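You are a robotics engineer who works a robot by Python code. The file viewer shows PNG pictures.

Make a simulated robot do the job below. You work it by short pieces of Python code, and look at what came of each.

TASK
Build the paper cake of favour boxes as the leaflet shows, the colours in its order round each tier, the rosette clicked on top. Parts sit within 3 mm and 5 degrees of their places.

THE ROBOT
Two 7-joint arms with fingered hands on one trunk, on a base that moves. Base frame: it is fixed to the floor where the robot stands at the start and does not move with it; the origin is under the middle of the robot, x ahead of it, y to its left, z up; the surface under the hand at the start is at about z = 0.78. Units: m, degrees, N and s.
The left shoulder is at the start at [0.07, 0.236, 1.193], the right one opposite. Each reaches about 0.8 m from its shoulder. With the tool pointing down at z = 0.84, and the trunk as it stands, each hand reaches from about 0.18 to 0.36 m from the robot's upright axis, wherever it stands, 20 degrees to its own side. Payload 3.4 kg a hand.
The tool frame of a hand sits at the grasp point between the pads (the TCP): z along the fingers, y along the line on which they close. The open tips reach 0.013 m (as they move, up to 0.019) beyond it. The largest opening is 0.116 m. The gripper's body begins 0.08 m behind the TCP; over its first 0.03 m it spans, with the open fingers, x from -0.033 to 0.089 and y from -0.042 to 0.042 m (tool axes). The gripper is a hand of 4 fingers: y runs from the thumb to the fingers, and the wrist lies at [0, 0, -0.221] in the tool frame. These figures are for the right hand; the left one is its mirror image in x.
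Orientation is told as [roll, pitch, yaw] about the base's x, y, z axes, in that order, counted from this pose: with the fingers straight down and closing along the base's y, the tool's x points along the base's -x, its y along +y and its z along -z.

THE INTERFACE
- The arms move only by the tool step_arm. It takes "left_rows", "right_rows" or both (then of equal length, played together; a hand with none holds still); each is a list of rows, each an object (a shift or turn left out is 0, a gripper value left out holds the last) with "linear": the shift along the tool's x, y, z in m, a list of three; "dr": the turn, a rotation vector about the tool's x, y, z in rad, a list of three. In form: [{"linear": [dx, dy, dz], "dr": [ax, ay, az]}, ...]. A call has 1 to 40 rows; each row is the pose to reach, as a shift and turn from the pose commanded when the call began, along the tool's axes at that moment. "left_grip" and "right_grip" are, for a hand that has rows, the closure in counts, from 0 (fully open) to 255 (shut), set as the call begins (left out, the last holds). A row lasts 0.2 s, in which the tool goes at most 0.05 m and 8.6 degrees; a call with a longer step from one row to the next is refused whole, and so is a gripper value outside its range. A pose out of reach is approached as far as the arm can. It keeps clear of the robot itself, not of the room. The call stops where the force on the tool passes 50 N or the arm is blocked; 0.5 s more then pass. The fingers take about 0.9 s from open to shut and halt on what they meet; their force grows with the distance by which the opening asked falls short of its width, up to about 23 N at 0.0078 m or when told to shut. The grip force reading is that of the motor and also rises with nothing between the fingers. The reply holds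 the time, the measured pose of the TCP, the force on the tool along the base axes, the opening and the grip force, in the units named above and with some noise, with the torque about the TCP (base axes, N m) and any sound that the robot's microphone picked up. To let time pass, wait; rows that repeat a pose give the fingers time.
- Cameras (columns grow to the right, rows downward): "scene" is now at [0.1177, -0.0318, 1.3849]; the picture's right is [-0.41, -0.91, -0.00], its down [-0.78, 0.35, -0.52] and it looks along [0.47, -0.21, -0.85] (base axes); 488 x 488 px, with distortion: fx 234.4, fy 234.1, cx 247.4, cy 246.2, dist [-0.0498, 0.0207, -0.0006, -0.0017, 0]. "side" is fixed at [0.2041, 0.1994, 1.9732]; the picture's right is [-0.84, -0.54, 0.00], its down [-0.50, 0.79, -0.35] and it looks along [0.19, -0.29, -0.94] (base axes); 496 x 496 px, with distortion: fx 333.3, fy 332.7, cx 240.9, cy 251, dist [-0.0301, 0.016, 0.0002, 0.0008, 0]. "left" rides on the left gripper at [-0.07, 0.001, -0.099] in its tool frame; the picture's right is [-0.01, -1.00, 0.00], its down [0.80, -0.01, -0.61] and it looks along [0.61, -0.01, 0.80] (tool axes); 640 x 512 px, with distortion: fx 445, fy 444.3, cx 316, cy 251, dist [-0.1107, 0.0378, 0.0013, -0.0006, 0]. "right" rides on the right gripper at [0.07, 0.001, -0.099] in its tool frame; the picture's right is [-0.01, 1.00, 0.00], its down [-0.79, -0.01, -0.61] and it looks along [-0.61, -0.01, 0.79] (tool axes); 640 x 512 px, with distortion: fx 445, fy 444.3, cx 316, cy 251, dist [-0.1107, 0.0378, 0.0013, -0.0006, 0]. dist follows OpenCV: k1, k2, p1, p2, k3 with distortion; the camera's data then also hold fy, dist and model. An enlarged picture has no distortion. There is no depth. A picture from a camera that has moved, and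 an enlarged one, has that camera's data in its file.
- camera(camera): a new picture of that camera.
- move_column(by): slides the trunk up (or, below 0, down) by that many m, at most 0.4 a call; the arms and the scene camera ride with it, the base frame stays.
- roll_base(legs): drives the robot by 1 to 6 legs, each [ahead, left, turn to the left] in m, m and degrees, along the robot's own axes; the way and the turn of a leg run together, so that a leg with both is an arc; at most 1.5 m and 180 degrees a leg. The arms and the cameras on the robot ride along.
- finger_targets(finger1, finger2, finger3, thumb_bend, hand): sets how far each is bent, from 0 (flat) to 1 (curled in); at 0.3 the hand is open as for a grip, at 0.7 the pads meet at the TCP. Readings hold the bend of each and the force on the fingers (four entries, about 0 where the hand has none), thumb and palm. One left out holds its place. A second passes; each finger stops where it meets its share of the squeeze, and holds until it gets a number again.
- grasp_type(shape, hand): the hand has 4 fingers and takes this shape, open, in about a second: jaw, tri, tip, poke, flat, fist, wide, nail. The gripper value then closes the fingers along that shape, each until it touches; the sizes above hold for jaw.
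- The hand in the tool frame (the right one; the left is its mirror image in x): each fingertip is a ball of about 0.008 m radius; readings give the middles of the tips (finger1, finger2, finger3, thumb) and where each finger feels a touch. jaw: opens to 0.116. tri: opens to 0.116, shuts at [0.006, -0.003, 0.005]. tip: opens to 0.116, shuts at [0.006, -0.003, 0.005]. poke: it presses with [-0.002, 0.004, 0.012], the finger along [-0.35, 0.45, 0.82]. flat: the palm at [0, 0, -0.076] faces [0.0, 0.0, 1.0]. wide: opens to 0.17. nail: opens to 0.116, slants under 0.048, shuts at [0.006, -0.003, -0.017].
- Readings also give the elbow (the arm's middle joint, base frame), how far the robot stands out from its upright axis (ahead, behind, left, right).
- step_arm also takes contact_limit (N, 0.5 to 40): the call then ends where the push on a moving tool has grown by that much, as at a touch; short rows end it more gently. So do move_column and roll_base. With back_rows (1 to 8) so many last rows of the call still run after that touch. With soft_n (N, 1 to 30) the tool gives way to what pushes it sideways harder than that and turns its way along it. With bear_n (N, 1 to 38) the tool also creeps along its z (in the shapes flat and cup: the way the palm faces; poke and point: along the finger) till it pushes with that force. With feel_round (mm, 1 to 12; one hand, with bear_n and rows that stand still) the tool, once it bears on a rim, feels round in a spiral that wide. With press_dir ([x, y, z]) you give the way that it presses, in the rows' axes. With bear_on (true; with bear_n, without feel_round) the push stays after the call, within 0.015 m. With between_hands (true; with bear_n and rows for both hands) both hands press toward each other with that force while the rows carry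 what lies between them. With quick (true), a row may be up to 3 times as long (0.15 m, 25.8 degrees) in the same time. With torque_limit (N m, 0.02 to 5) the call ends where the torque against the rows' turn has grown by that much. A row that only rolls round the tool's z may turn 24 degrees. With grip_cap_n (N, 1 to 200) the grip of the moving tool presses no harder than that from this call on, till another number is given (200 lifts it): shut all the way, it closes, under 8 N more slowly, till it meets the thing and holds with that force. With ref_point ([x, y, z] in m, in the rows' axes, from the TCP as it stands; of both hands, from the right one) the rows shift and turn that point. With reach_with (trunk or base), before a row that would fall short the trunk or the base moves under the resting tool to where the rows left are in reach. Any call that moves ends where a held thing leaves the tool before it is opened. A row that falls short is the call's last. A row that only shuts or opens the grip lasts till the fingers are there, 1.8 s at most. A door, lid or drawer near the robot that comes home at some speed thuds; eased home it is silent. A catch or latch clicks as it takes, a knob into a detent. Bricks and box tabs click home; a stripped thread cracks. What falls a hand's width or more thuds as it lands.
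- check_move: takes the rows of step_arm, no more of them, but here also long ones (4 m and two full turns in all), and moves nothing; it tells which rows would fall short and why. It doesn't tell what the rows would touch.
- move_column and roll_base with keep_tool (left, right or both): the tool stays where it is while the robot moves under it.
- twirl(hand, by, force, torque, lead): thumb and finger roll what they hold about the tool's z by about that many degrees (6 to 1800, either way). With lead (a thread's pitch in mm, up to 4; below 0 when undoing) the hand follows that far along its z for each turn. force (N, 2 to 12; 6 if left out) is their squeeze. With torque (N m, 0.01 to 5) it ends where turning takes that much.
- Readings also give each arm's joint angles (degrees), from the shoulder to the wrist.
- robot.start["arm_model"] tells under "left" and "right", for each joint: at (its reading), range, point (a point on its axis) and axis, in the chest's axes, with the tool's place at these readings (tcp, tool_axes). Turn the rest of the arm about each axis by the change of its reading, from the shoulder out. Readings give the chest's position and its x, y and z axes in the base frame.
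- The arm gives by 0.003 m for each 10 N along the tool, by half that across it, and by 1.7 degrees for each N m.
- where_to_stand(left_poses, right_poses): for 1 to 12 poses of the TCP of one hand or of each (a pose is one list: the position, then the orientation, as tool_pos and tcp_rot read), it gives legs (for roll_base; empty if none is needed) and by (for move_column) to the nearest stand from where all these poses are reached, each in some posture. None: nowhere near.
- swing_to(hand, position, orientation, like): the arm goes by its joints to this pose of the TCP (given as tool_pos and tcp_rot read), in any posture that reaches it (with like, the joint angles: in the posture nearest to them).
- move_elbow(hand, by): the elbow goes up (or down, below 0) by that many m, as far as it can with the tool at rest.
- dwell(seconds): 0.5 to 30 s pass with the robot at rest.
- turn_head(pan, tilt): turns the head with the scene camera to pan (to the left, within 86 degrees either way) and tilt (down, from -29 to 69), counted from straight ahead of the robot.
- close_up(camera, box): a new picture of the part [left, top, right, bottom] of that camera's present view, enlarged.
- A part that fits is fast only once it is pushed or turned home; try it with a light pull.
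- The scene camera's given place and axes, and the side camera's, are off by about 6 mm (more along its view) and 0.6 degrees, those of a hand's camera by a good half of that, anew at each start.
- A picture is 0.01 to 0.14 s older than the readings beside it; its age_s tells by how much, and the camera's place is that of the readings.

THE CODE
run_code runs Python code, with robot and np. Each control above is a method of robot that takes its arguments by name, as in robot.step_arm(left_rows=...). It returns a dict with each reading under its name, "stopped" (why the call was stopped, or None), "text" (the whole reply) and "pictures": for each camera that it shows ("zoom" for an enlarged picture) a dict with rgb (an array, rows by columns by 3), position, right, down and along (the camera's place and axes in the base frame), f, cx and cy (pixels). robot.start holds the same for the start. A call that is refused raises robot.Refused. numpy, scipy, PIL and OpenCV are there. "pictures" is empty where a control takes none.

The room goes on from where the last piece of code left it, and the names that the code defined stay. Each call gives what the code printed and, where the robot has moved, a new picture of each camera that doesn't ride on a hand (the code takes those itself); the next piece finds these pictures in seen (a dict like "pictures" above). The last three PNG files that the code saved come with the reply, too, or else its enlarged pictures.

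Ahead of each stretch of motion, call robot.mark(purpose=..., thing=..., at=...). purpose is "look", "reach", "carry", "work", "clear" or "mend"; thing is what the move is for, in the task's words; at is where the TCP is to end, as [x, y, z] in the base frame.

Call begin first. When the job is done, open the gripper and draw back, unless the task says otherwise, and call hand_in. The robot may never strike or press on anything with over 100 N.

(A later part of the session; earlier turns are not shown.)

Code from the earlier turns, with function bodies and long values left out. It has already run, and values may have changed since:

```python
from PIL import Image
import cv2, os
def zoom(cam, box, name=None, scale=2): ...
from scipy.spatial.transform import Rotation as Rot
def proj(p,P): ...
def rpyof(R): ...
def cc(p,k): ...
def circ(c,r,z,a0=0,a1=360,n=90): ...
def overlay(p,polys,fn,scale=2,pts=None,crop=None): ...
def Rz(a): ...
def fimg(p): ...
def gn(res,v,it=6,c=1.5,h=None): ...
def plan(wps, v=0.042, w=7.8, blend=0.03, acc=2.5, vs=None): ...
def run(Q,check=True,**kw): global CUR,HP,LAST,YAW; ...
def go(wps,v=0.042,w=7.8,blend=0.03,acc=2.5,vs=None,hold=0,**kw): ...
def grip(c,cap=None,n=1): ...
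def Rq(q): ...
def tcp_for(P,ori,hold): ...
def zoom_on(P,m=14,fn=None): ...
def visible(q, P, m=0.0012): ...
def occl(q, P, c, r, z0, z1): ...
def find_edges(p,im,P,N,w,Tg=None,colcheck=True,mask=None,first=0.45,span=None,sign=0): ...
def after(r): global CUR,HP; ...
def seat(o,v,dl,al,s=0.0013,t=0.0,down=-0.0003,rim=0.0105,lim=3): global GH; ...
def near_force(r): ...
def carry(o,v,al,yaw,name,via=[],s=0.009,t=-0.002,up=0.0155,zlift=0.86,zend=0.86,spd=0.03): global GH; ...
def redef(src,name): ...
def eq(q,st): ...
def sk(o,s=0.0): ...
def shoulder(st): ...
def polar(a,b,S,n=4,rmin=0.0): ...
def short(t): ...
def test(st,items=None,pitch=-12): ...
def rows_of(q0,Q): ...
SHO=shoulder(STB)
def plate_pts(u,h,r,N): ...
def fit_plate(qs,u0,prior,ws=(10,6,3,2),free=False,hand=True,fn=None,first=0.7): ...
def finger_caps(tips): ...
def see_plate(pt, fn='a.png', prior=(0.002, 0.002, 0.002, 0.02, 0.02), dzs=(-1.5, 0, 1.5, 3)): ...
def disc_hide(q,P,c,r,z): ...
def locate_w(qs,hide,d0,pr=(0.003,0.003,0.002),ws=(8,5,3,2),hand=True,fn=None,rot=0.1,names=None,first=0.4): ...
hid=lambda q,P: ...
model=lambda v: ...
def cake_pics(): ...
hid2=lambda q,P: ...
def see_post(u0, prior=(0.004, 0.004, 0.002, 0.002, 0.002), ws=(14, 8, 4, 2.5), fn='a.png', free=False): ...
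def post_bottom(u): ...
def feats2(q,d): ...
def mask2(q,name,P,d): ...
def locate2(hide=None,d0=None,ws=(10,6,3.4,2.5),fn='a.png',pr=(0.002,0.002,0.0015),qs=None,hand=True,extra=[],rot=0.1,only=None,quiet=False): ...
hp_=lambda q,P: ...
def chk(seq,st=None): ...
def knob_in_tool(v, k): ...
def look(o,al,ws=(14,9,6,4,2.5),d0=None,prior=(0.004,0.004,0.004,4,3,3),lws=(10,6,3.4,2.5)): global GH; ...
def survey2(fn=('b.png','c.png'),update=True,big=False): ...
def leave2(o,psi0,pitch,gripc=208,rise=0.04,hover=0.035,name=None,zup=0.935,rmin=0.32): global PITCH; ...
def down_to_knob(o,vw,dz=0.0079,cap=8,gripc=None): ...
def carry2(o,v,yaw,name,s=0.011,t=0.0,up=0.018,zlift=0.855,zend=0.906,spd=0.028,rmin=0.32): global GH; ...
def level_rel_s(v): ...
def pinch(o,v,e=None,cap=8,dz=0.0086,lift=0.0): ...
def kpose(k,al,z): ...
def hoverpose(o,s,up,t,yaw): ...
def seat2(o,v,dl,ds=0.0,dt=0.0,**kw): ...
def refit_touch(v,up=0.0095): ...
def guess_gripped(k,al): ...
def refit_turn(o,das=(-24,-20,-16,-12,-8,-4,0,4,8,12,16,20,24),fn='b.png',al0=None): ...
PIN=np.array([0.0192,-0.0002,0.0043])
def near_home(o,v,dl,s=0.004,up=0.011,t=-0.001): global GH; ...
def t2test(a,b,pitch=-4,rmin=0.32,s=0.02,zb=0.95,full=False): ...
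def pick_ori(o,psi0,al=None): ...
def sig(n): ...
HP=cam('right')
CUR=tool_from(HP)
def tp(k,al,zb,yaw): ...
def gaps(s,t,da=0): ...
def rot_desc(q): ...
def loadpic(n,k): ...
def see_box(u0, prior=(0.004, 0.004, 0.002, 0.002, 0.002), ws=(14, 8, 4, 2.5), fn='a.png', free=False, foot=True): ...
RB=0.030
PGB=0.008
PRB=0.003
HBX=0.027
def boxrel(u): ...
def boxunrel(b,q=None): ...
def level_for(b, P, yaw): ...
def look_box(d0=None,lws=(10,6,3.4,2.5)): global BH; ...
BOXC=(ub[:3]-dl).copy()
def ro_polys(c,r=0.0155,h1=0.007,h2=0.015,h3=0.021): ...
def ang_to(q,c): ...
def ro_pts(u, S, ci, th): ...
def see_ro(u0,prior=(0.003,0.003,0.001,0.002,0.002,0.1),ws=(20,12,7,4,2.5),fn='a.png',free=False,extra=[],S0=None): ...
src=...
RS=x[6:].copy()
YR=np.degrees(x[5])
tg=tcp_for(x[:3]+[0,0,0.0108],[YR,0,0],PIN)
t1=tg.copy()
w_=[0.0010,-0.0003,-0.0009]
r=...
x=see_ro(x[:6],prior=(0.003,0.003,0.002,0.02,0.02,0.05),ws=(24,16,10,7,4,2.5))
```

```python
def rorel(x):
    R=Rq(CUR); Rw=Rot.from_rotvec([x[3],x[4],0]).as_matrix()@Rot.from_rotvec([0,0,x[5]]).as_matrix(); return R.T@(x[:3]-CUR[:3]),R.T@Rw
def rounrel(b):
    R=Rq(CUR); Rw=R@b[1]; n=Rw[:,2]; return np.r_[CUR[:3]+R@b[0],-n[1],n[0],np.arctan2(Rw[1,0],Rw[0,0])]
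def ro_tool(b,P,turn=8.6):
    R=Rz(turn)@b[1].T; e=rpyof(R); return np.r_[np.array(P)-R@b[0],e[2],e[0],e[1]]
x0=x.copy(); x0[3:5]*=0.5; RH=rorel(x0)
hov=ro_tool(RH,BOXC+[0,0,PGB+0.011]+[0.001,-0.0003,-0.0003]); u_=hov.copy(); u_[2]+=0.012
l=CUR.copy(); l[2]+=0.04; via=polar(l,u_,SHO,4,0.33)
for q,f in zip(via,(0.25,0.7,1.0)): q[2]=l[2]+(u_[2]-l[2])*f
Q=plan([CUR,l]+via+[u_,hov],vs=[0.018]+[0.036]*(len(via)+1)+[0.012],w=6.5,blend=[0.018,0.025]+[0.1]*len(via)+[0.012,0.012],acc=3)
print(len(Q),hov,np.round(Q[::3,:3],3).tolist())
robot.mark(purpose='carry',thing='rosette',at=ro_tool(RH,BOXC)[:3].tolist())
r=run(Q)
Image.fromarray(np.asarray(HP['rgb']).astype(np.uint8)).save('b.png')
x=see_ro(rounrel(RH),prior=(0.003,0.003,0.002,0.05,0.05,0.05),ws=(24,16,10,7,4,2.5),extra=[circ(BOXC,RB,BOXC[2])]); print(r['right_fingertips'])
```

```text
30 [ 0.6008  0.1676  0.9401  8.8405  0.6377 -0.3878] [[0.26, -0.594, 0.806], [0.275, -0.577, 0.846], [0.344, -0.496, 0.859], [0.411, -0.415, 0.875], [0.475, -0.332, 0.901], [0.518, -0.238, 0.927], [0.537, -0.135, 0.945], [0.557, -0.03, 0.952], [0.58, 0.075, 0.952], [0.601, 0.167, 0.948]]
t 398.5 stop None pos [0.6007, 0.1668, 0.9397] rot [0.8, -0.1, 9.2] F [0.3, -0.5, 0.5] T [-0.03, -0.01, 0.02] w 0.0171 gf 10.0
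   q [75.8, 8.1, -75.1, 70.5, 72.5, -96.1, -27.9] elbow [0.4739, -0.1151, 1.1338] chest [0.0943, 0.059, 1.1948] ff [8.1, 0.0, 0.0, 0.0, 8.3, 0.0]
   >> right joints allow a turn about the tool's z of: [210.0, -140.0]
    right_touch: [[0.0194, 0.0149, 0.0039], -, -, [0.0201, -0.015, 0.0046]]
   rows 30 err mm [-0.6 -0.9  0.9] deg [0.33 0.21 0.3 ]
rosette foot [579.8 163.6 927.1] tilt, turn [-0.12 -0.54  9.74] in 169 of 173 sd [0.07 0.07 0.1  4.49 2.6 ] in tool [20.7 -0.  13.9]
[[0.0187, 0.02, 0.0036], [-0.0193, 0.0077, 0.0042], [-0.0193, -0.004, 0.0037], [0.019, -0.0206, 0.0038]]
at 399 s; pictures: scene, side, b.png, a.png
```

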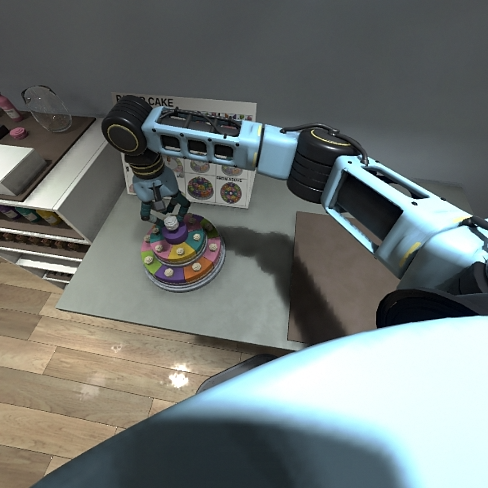

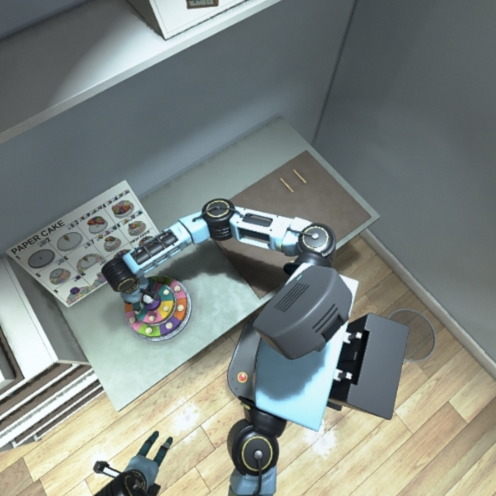

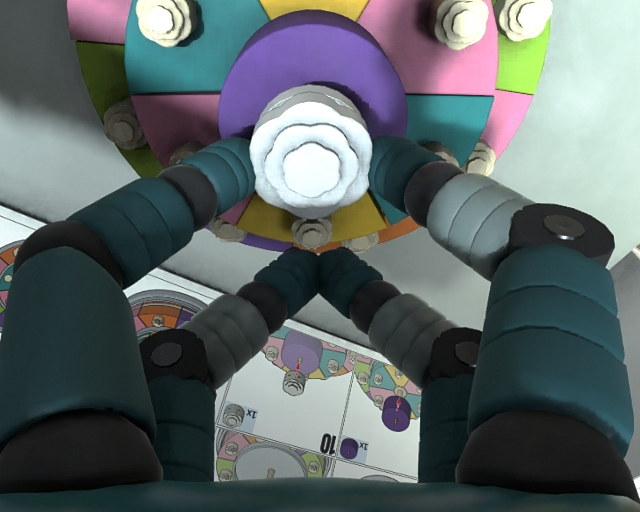

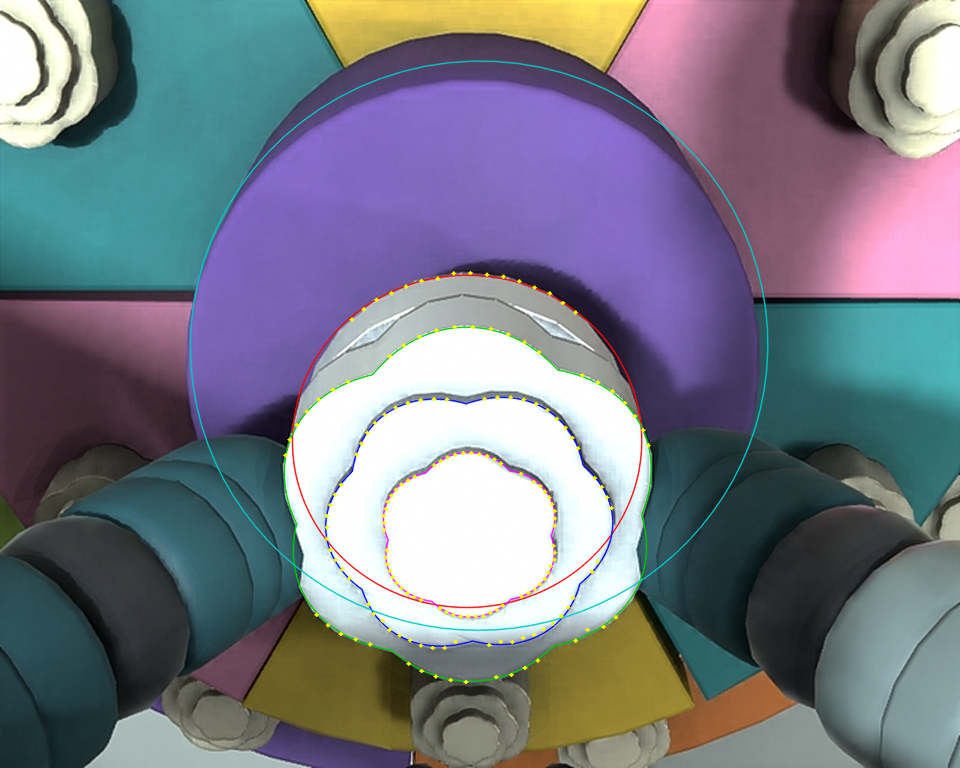

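```python
src='''
def fit_lid(q,c0,x,hand=True,pz=0.002,ws=(24,14,8,4,2.5)):
    u=np.array(c0[:3],float); u0=u.copy(); pr=np.array([0.004,0.004,pz]); an=np.radians(np.arange(0,360,3.)); N=np.c_[np.cos(an),np.sin(an),0*an]
    for w in ws:
        M=[]
        for h in (0,-HBX):
            P=N*RB+u+[0,0,h]; D=q['position']-P; D[:,2]=0; fac=(D*N).sum(1)/np.linalg.norm(D,axis=1)
            m=~occl(q,P,x[:3],0.0185,x[2],x[2]+0.015)&(visible(q,P,0.002))
            if h: m&=fac>0.45
            e,n,ok=find_edges(q,fimg(q),P,N,w,colcheck=False,first=0.3 if not h else 0.7,mask=m)
            if ok.sum()>3: M.append((h,N[ok],e[ok],n[ok]))
        def res(y):
            r=np.concatenate([((proj(q,Nn*RB+y+[0,0,h])-e)*n).sum(1)/(1.0 if hand else 0.5) for h,Nn,e,n in M]); return np.r_[r,(y-u0)/pr],len(r)
        u,r,cov=gn(res,u,c=max(1,w/2))
    return u,int((np.abs(r)<2).sum()),len(r),np.sqrt(np.diag(cov)),np.vstack([m[2] for m in M])
def lid_hand(c0,x,fn='b.png'):
    q=zoom_on(np.vstack([circ(c0,RB+0.004,c0[2]),circ(c0,RB+0.004,c0[2]-HBX)]),m=8)
    u,ni,nn,sd,pts=fit_lid(q,c0,x); print('lid',np.round(u*1000,2),ni,nn,np.round(sd*1000,2),'rosette foot from lid mm',np.round((x[:3]-u)*1000,2))
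    if fn: overlay(q,[circ(u,RB,u[2]),circ(u,RB,u[2]-HBX),circ(u,PRB,u[2]+PGB)],fn,scale=1.5,pts=pts)
    return u
'''
exec(src)
x=see_ro(x[:6],prior=(0.003,0.003,0.002,0.05,0.05,0.05),ws=(7,4,2.5)); RH=rorel(x)
lid=lid_hand(BOXC+[0.002,-0.0005,0],x)
def far_pic(k,c,m=0.042):
    full=cc(robot.camera(camera=k)['pictures'][k],k); uv=proj(full,np.vstack([circ(c,m,c[2]-0.027),circ(c,m,c[2]+0.03)])); lo=uv.min(0); hi=uv.max(0)+1
    return cc(zoom(k,[int(lo[0]),int(lo[1]),int(hi[0]),int(hi[1])]),k)
ims=[]
for k in ('scene','side'):
    q=far_pic(k,BOXC); T2=np.radians(np.arange(0,361,2.)); xx=x.copy(); xx[:3]+=BOXC-lid
    ims.append(cv2.resize(overlay(q,[circ(BOXC,RB,BOXC[2]),ro_pts(xx,RS,0,T2),ro_pts(xx,RS,1,T2),circ(BOXC,PRB,BOXC[2]+PGB),circ(BOXC,PRB,BOXC[2])],None,scale=2),(800,800)))
Image.fromarray(np.hstack(ims)).save('c.png')
```

```text
rosette foot [579.7 163.7 927.2] tilt, turn [ 0.1  -0.39 10.  ] in 162 of 173 sd [0.05 0.06 0.08 3.72 2.07] in tool [20.8  0.  13.7]
lid [581.55 164.73 907.4 ] 86 86 [0.03 0.03 0.2 ] rosette foot from lid mm [-1.9  -1.03 19.84]
at 399 s; pictures: a.png, b.png, c.png
```

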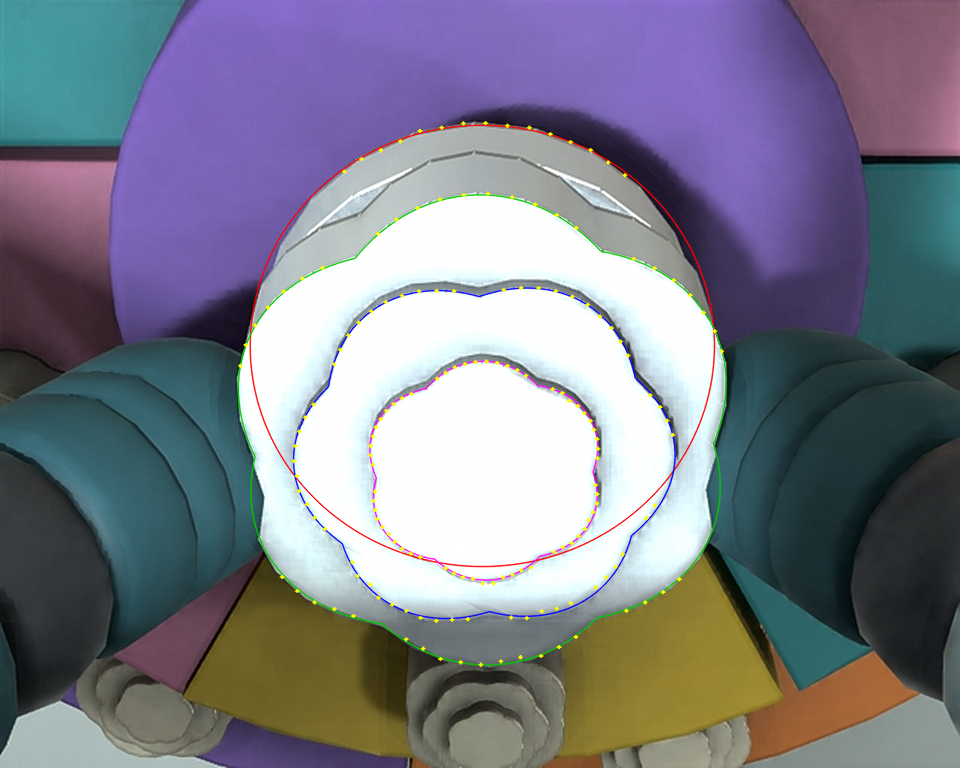

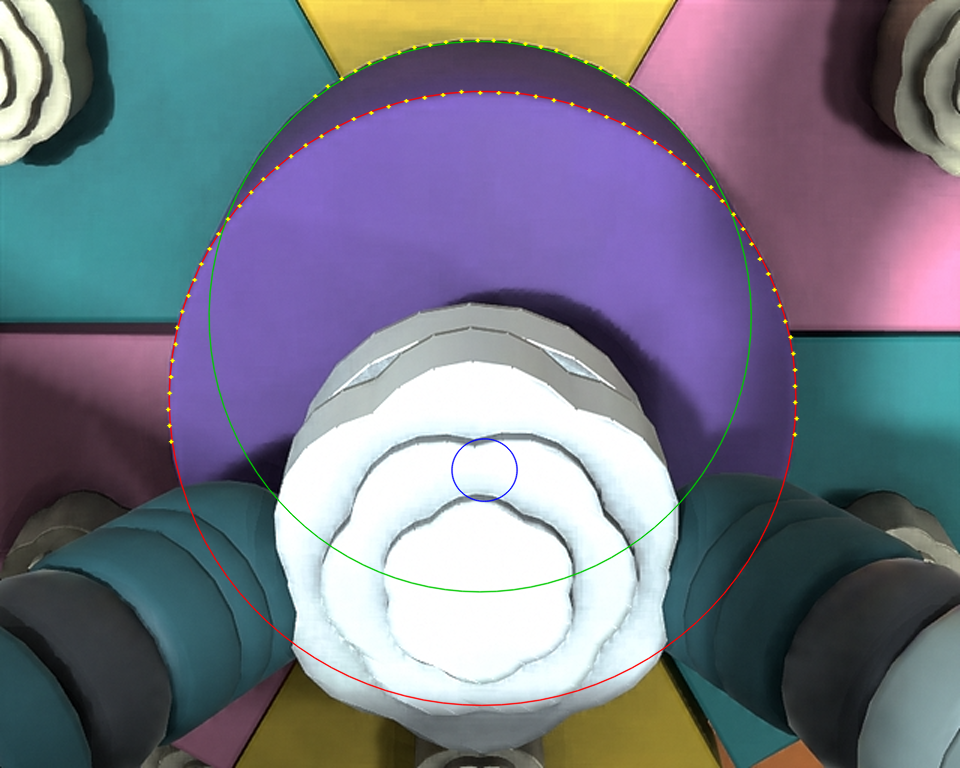

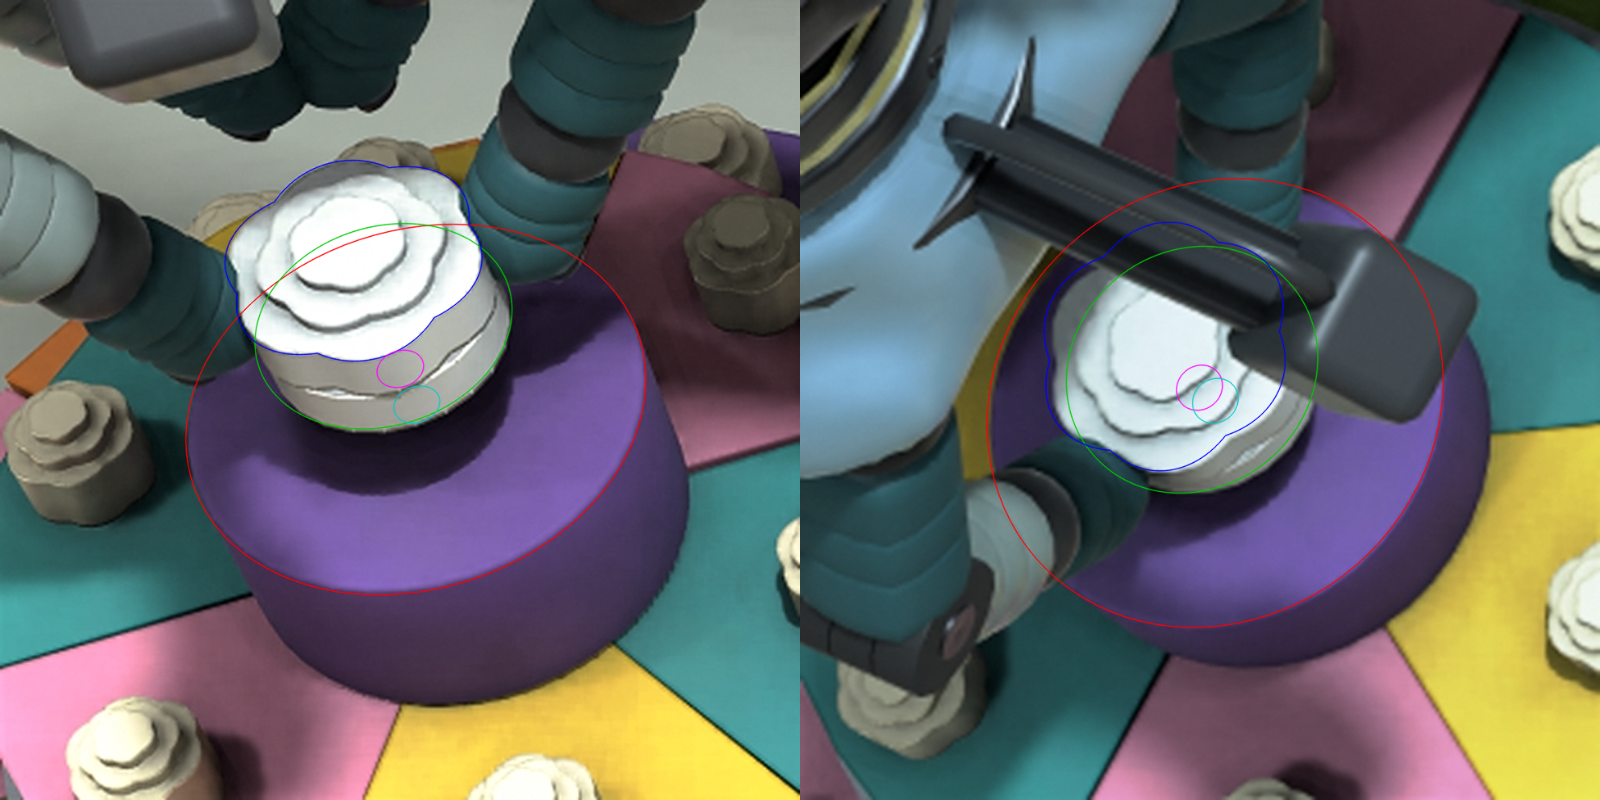

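```python
x0=x.copy(); x0[3:5]=0; RH=rorel(x0)
a=ro_tool(RH,lid+[0,0,PGB+0.0025],turn=np.degrees(x[5])-0.8)
r=run(plan([CUR,a],v=0.0035,w=1,acc=1),contact_limit=3)
x=see_ro(rounrel(RH),prior=(0.002,0.002,0.002,0.03,0.03,0.05),ws=(10,7,4,2.5)); RH=rorel(x)
lid=lid_hand(lid,x)
```

```text
t 399.8 stop None pos [0.6009, 0.1663, 0.9316] rot [0.7, -0.2, 8.1] F [0.3, 0.1, -0.1] T [-0.02, 0.02, 0.05] w 0.0171 gf 10.4
   q [75.1, 7.8, -75.4, 69.4, 71.9, -95.3, -27.6] elbow [0.4694, -0.1145, 1.1318] chest [0.0943, 0.0591, 1.1948] ff [8.2, 0.0, 0.0, 0.0, 8.2, 0.0]
   >> right joints allow a turn about the tool's z of: [220.0, -140.0]
    right_touch: [[0.0201, 0.0153, 0.004], -, -, [0.0196, -0.0142, 0.0038]]
   rows 4 err mm [-1.4 -0.7 -0.1] deg [-0.22 -0.16  0.08]
rosette foot [580.1 164.1 917.9] tilt, turn [-0.04 -0.53  8.93] in 158 of 173 sd [0.05 0.06 0.08 3.55 2.06] in tool [20.7  0.1 13.7]
lid [580.4  164.87 906.81] 84 84 [0.03 0.03 0.19] rosette foot from lid mm [-0.26 -0.76 11.07]
at 400 s; pictures: scene, side, a.png, b.png
```

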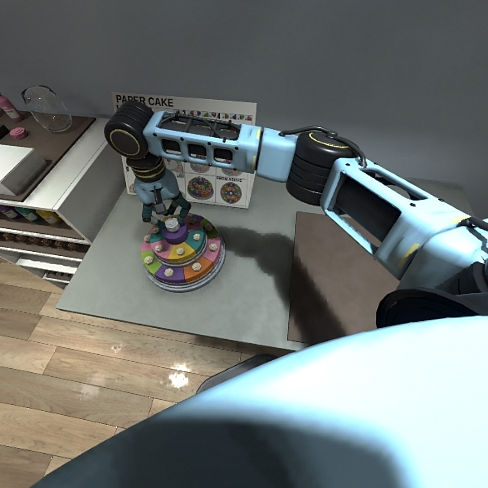

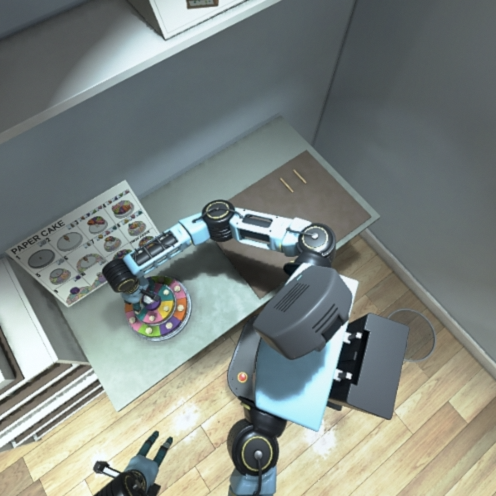

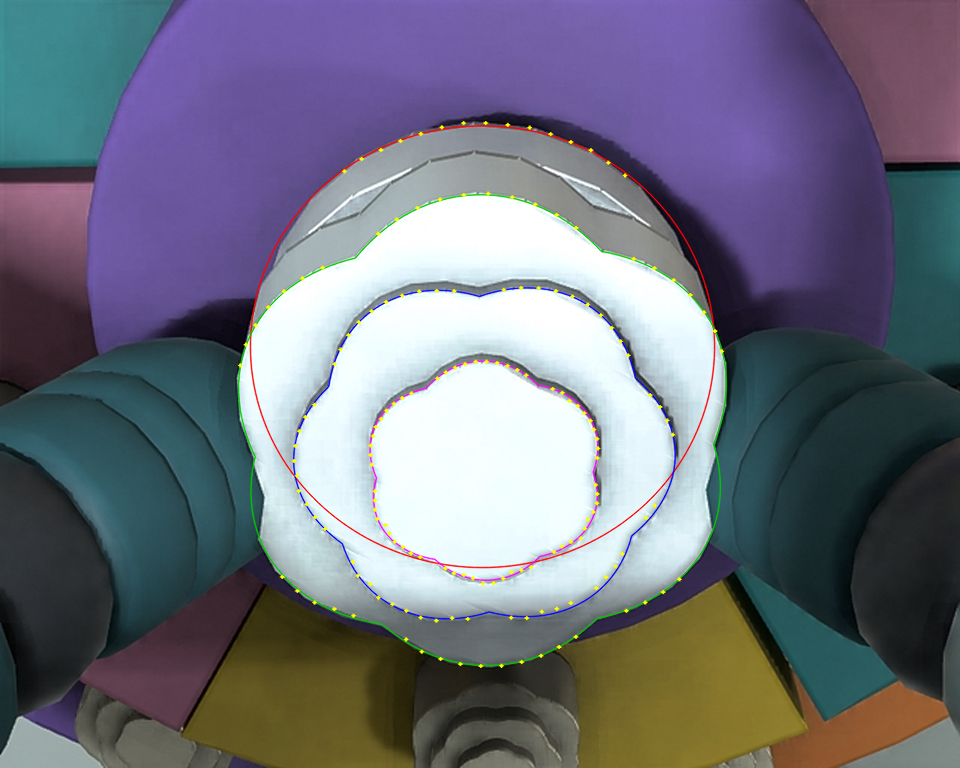

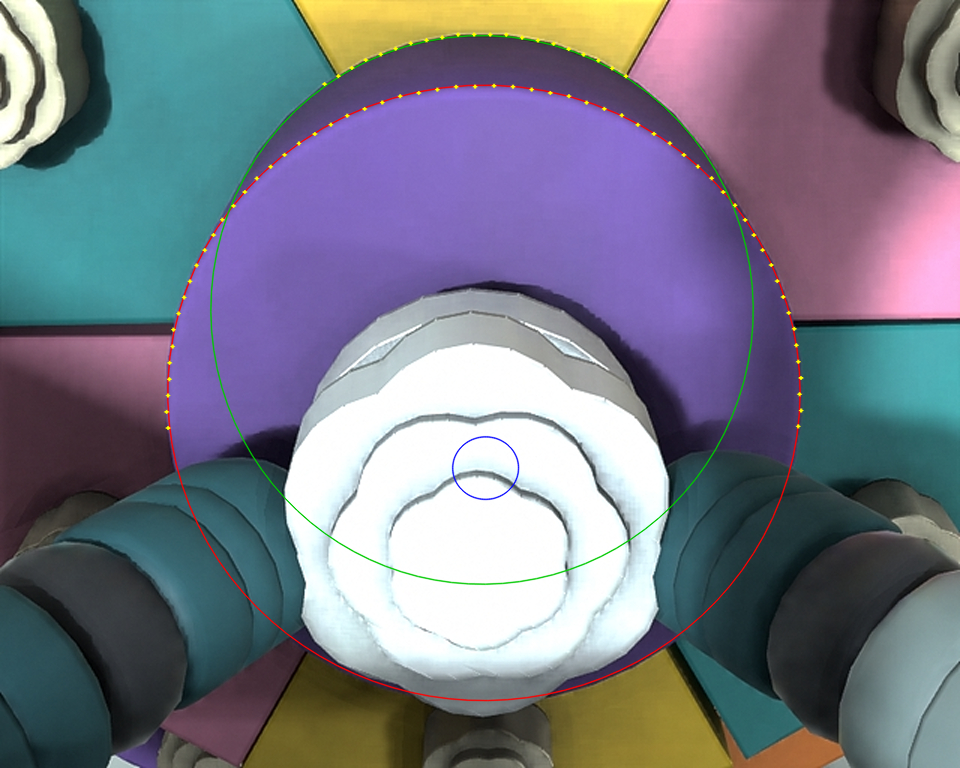

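```python
robot.mark(purpose='work',thing='rosette',at=(CUR[:3]+[0.0003,0.0008,-0.011]).tolist())
R=Rq(CUR); W=[np.array([0.0003,0.0009,-z]) for z in (0.001,0.0025,0.0045,0.0065,0.0085,0.010,0.011)]
r=robot.step_arm(right_rows=[{'linear':(R.T@w_).tolist(),'dr':[0,0,0]} for w_ in W],contact_limit=3); after(r)
print(r['text'][:900])
x=see_ro(rounrel(RH),prior=(0.002,0.002,0.002,0.05,0.05,0.05),ws=(14,10,7,4,2.5)); RH=rorel(x)
lid=lid_hand(lid,x)
```

```text
t 402.0 stop stopped in row 7 (right hand): the force on the tool changed by as much as was asked; the commanded pose now lies on the row's line, as far along as the tool got pos [0.6031, 0.1682, 0.9232] rot [0.7, -0.2, 8.2] F [0.0, 0.1, 1.2] T [-0.02, 0.01, 0.06] w 0.0171 gf 9.6
   q [74.3, 7.5, -75.8, 68.6, 71.3, -94.4, -28.0] elbow [0.4733, -0.112, 1.1295] chest [0.0943, 0.0591, 1.1948] ff [8.5, 0.0, 0.0, 0.0, 8.5, 0.1]
   >> right joints allow a turn about the tool's z of: [220.0, -140.0]
   >> heard: snap
   >> stopped in row 7 (right hand): the force on the tool changed by as much as was asked; the commanded pose now lies on the row's line, as far along as the tool got
    right_touch: [[0.0205, 0.015, 0.0037], -, -, [0.0198, -0.0152, 0.0035]]
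t: 402.0
left_tool_pos: [0.2773, 0.4875, 1.0774]
left_tcp_rot: [-0.2, 0.0, 11.8]
left_ft_force: [-0.1, -1.1, 0.1]
left_torque: [0.03, -0.01, -0.01]
left_width: 0.1159
left_finger_force: 0.1
left_shape: jaw
left_bend: [0.3, 0.3, 0.3, 0.3]
left_finger forces: [0.0, 0.1, 0.1, 0.0, 0.0, 0.1]
left_fingertips: [[-0.0193, 0.0657, 0.0051], [0.0184, 0.0664, 0.0053], [0.0181, -0.0661, 0.0056], [-0.0189, -0.067, 0.0054]]
left_joint angles: [101.0, 108.4, -75.2, 137.2, -73.2, 109.4, -58.8]
left_elbow: [-0.0009, 0.5515, 1.1898]
right_tool_pos: [0.6031, 0.1682, 0.9232]
right_tcp_rot: [0.7, -0.2, 8.2]
right_ft_force: [0.0, 0.1, 1.2]
right_torque: [-0.02, 0.01, 0.06]
right_width: 0.0171
right_finger_force: 9.6
right_shape: wide
right_bend: [0.62, 0.71, 0.72, 0.61]
right_finger forces: [8.5, 0.0, 0.0, 0.0, 8.5, 0.1]
right_fingertips: [[0.0187, 0.02, 0.0036], [-0.0193, 0.0077, 0.0042], [-0.0193, -0.004, 0
rosette foot [581.4 165.  908.6] tilt, turn [-0.17 -0.22  9.  ] in 166 of 176 sd [0.05 0.06 0.08 3.55 1.96] in tool [20.9  0.  13.5]
lid [580.72 164.84 906.68] 96 96 [0.02 0.02 0.09] rosette foot from lid mm [0.72 0.14 1.88]
at 402 s; pictures: scene, side, a.png, b.png
```

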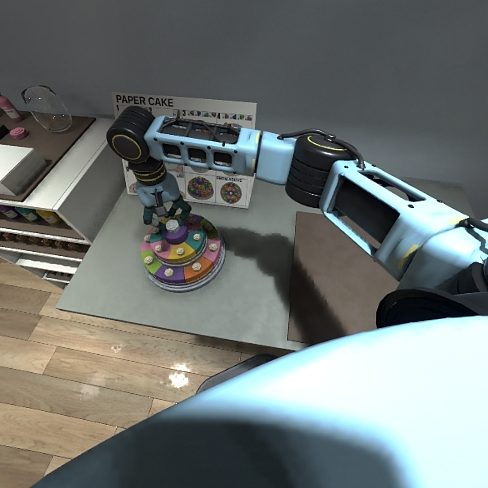

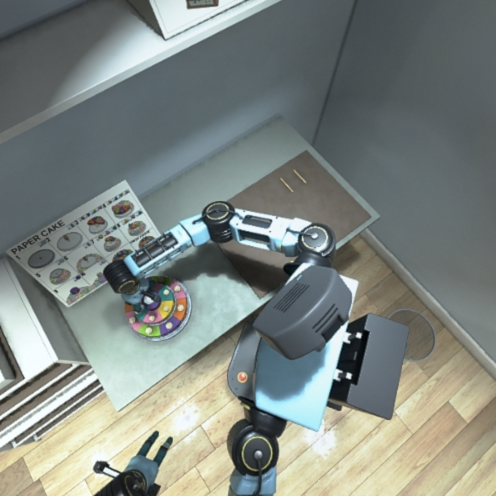

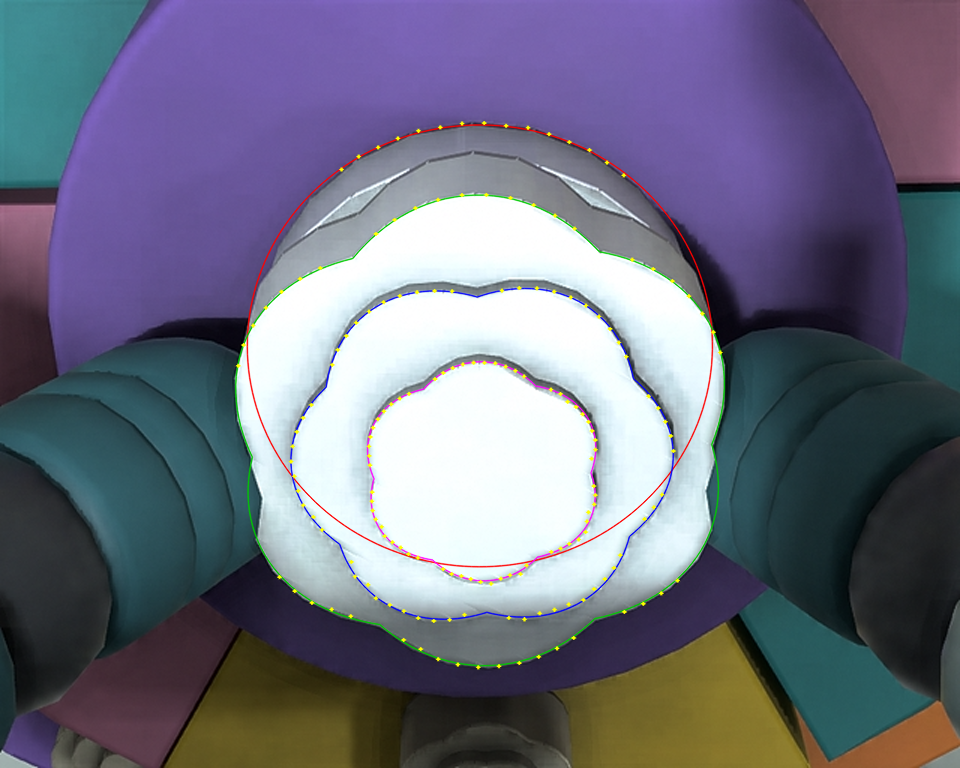

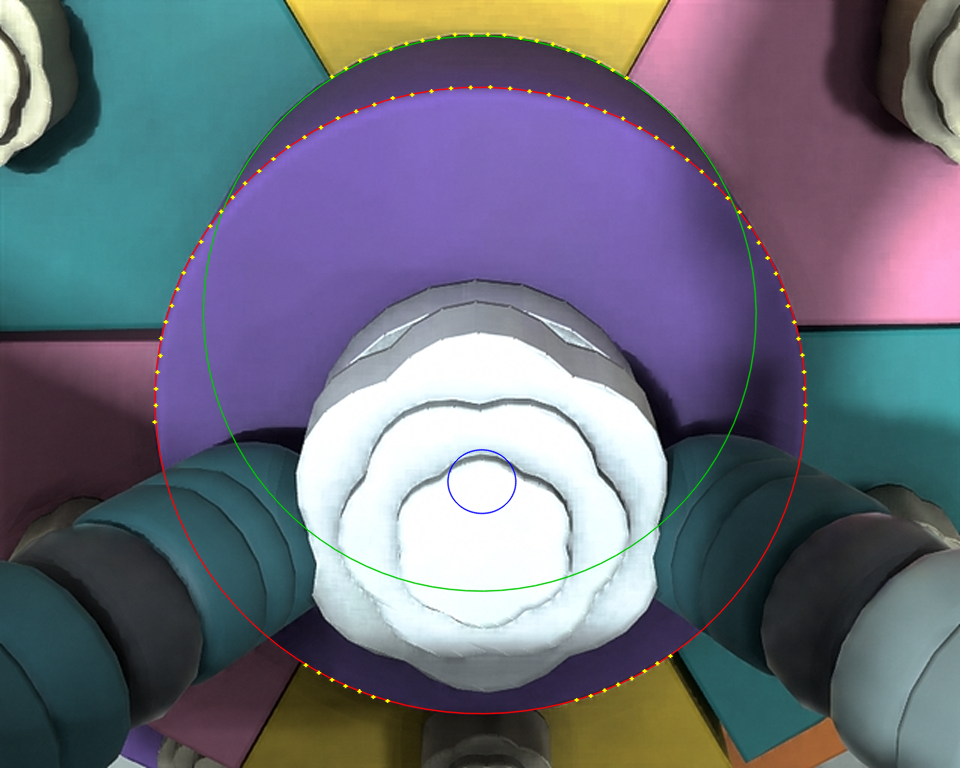

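```python
def far_check(x,lid,fn='c.png'):
    ims=[]; T2=np.radians(np.arange(0,361,2.))
    for k in ('scene','side'):
        q=far_pic(k,BOXC); xx=x.copy(); xx[:3]+=BOXC-lid
        u,ni,nn,sd,pts=fit_lid(q,BOXC,xx,hand=False,pz=1e-5,ws=(6,4,2.5)); xx[:3]+=u-BOXC; print(k,'lid',np.round(u*1000,2),ni,nn)
        ims.append(cv2.resize(overlay(q,[circ(u,RB,u[2]),ro_pts(xx,RS,0,T2),ro_pts(xx,RS,1,T2),circ(u,0.016,u[2])],None,scale=2),(800,800)))
    Image.fromarray(np.hstack(ims)).save(fn)
far_check(x,lid)
q=zoom('scene',[164,221,188,245],'a.png',2)
```

```text
scene lid [579.88 164.94 908.04] 71 87
side lid [579.29 165.35 908.04] 71 84
at 402 s; pictures: c.png, a.png
```

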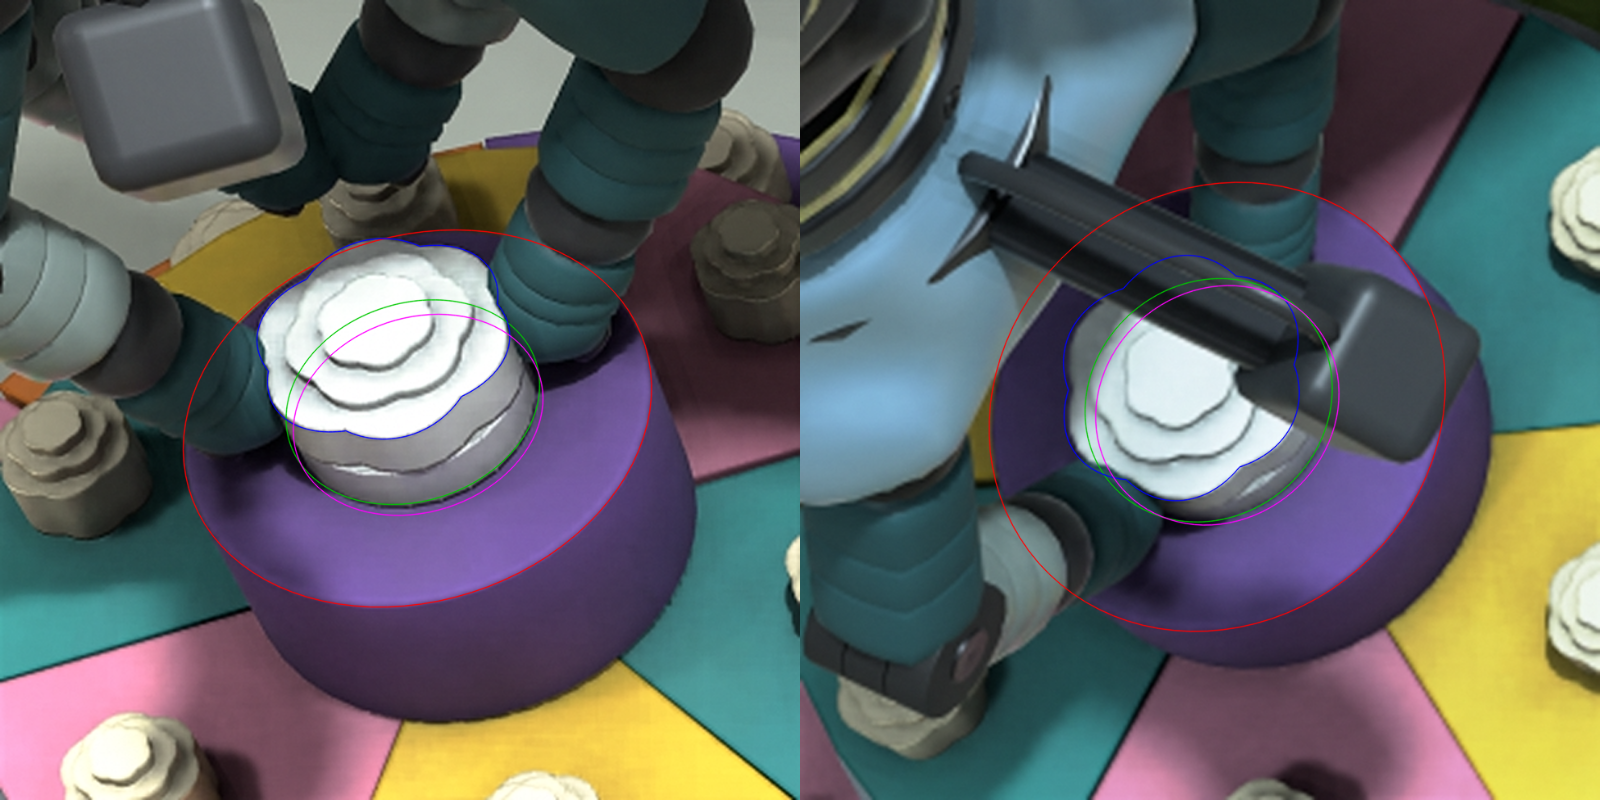

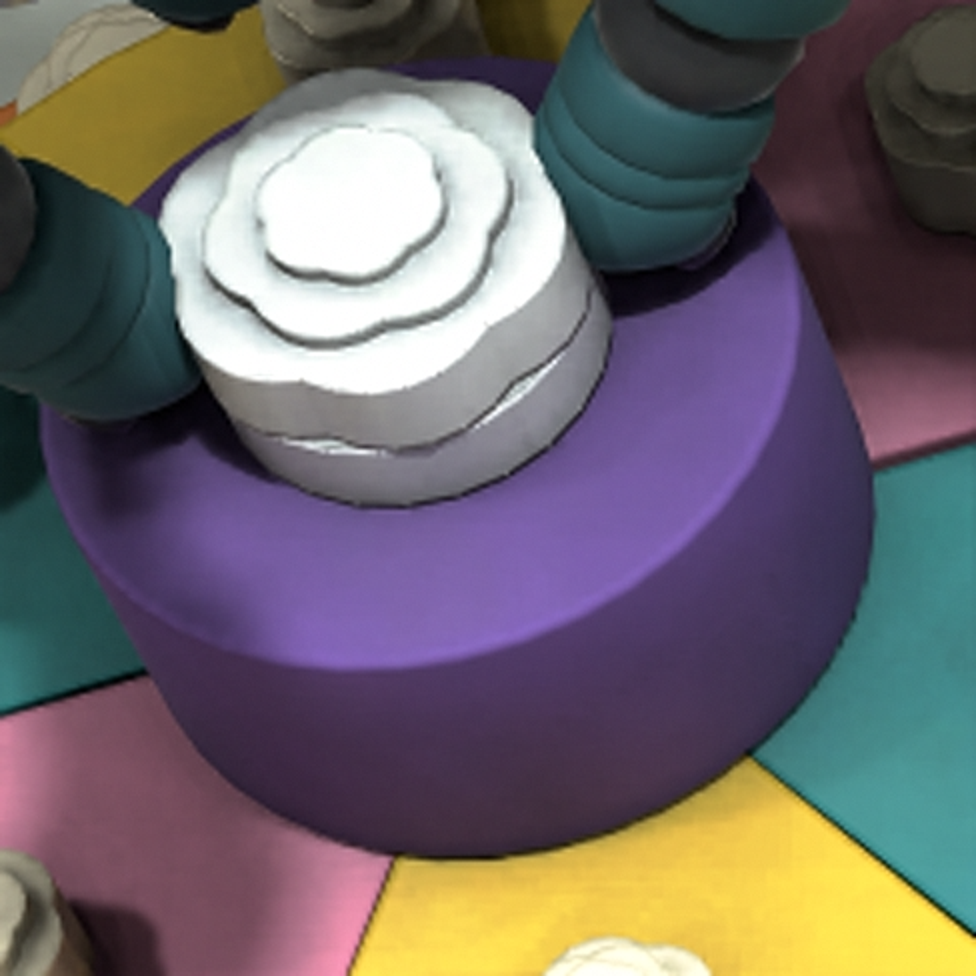

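```python
R=Rq(CUR); W=[np.array([0,0,-z]) for z in (0.0008,0.0016,0.0024,0.0032,0.004)]
r=robot.step_arm(right_rows=[{'linear':(R.T@w_).tolist(),'dr':[0,0,0]} for w_ in W],contact_limit=5); after(r)
x=see_ro(rounrel(RH),prior=(0.002,0.002,0.002,0.05,0.05,0.05),ws=(14,10,7,4,2.5)); RH=rorel(x)
lid=lid_hand(lid,x); far_check(x,lid)
```

```text
t 403.7 stop stopped in row 5 (right hand): the force on the tool changed by as much as was asked; the commanded pose now lies on the row's line, as far along as the tool got pos [0.603, 0.1687, 0.9229] rot [0.7, -0.1, 8.2] F [-0.1, -0.5, 2.6] T [-0.01, 0.05, 0.01] w 0.0171 gf 10.7
   q [74.3, 7.3, -75.7, 68.3, 71.2, -94.4, -28.1] elbow [0.4724, -0.1113, 1.1268] chest [0.0942, 0.059, 1.1947] ff [8.9, 0.0, 0.1, 0.0, 9.4, 0.0]
   >> right joints allow a turn about the tool's z of: [220.0, -140.0]
   >> stopped in row 5 (right hand): the force on the tool changed by as much as was asked; the commanded pose now lies on the row's line, as far along as the tool got
    right_touch: [[0.0201, 0.0151, 0.0043], -, -, [0.0191, -0.0154, 0.0045]]
rosette foot [581.3 165.5 908.6] tilt, turn [-0.22 -0.22  9.07] in 169 of 176 sd [0.05 0.06 0.08 3.63 1.96] in tool [20.9  0.1 13.3]
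lid [580.59 165.29 906.72] 97 97 [0.02 0.02 0.09] rosette foot from lid mm [0.68 0.21 1.84]
scene lid [579.8  165.34 908.04] 65 84
side lid [579.2  165.66 908.04] 68 87
at 404 s; pictures: scene, side, a.png, b.png, c.png
```

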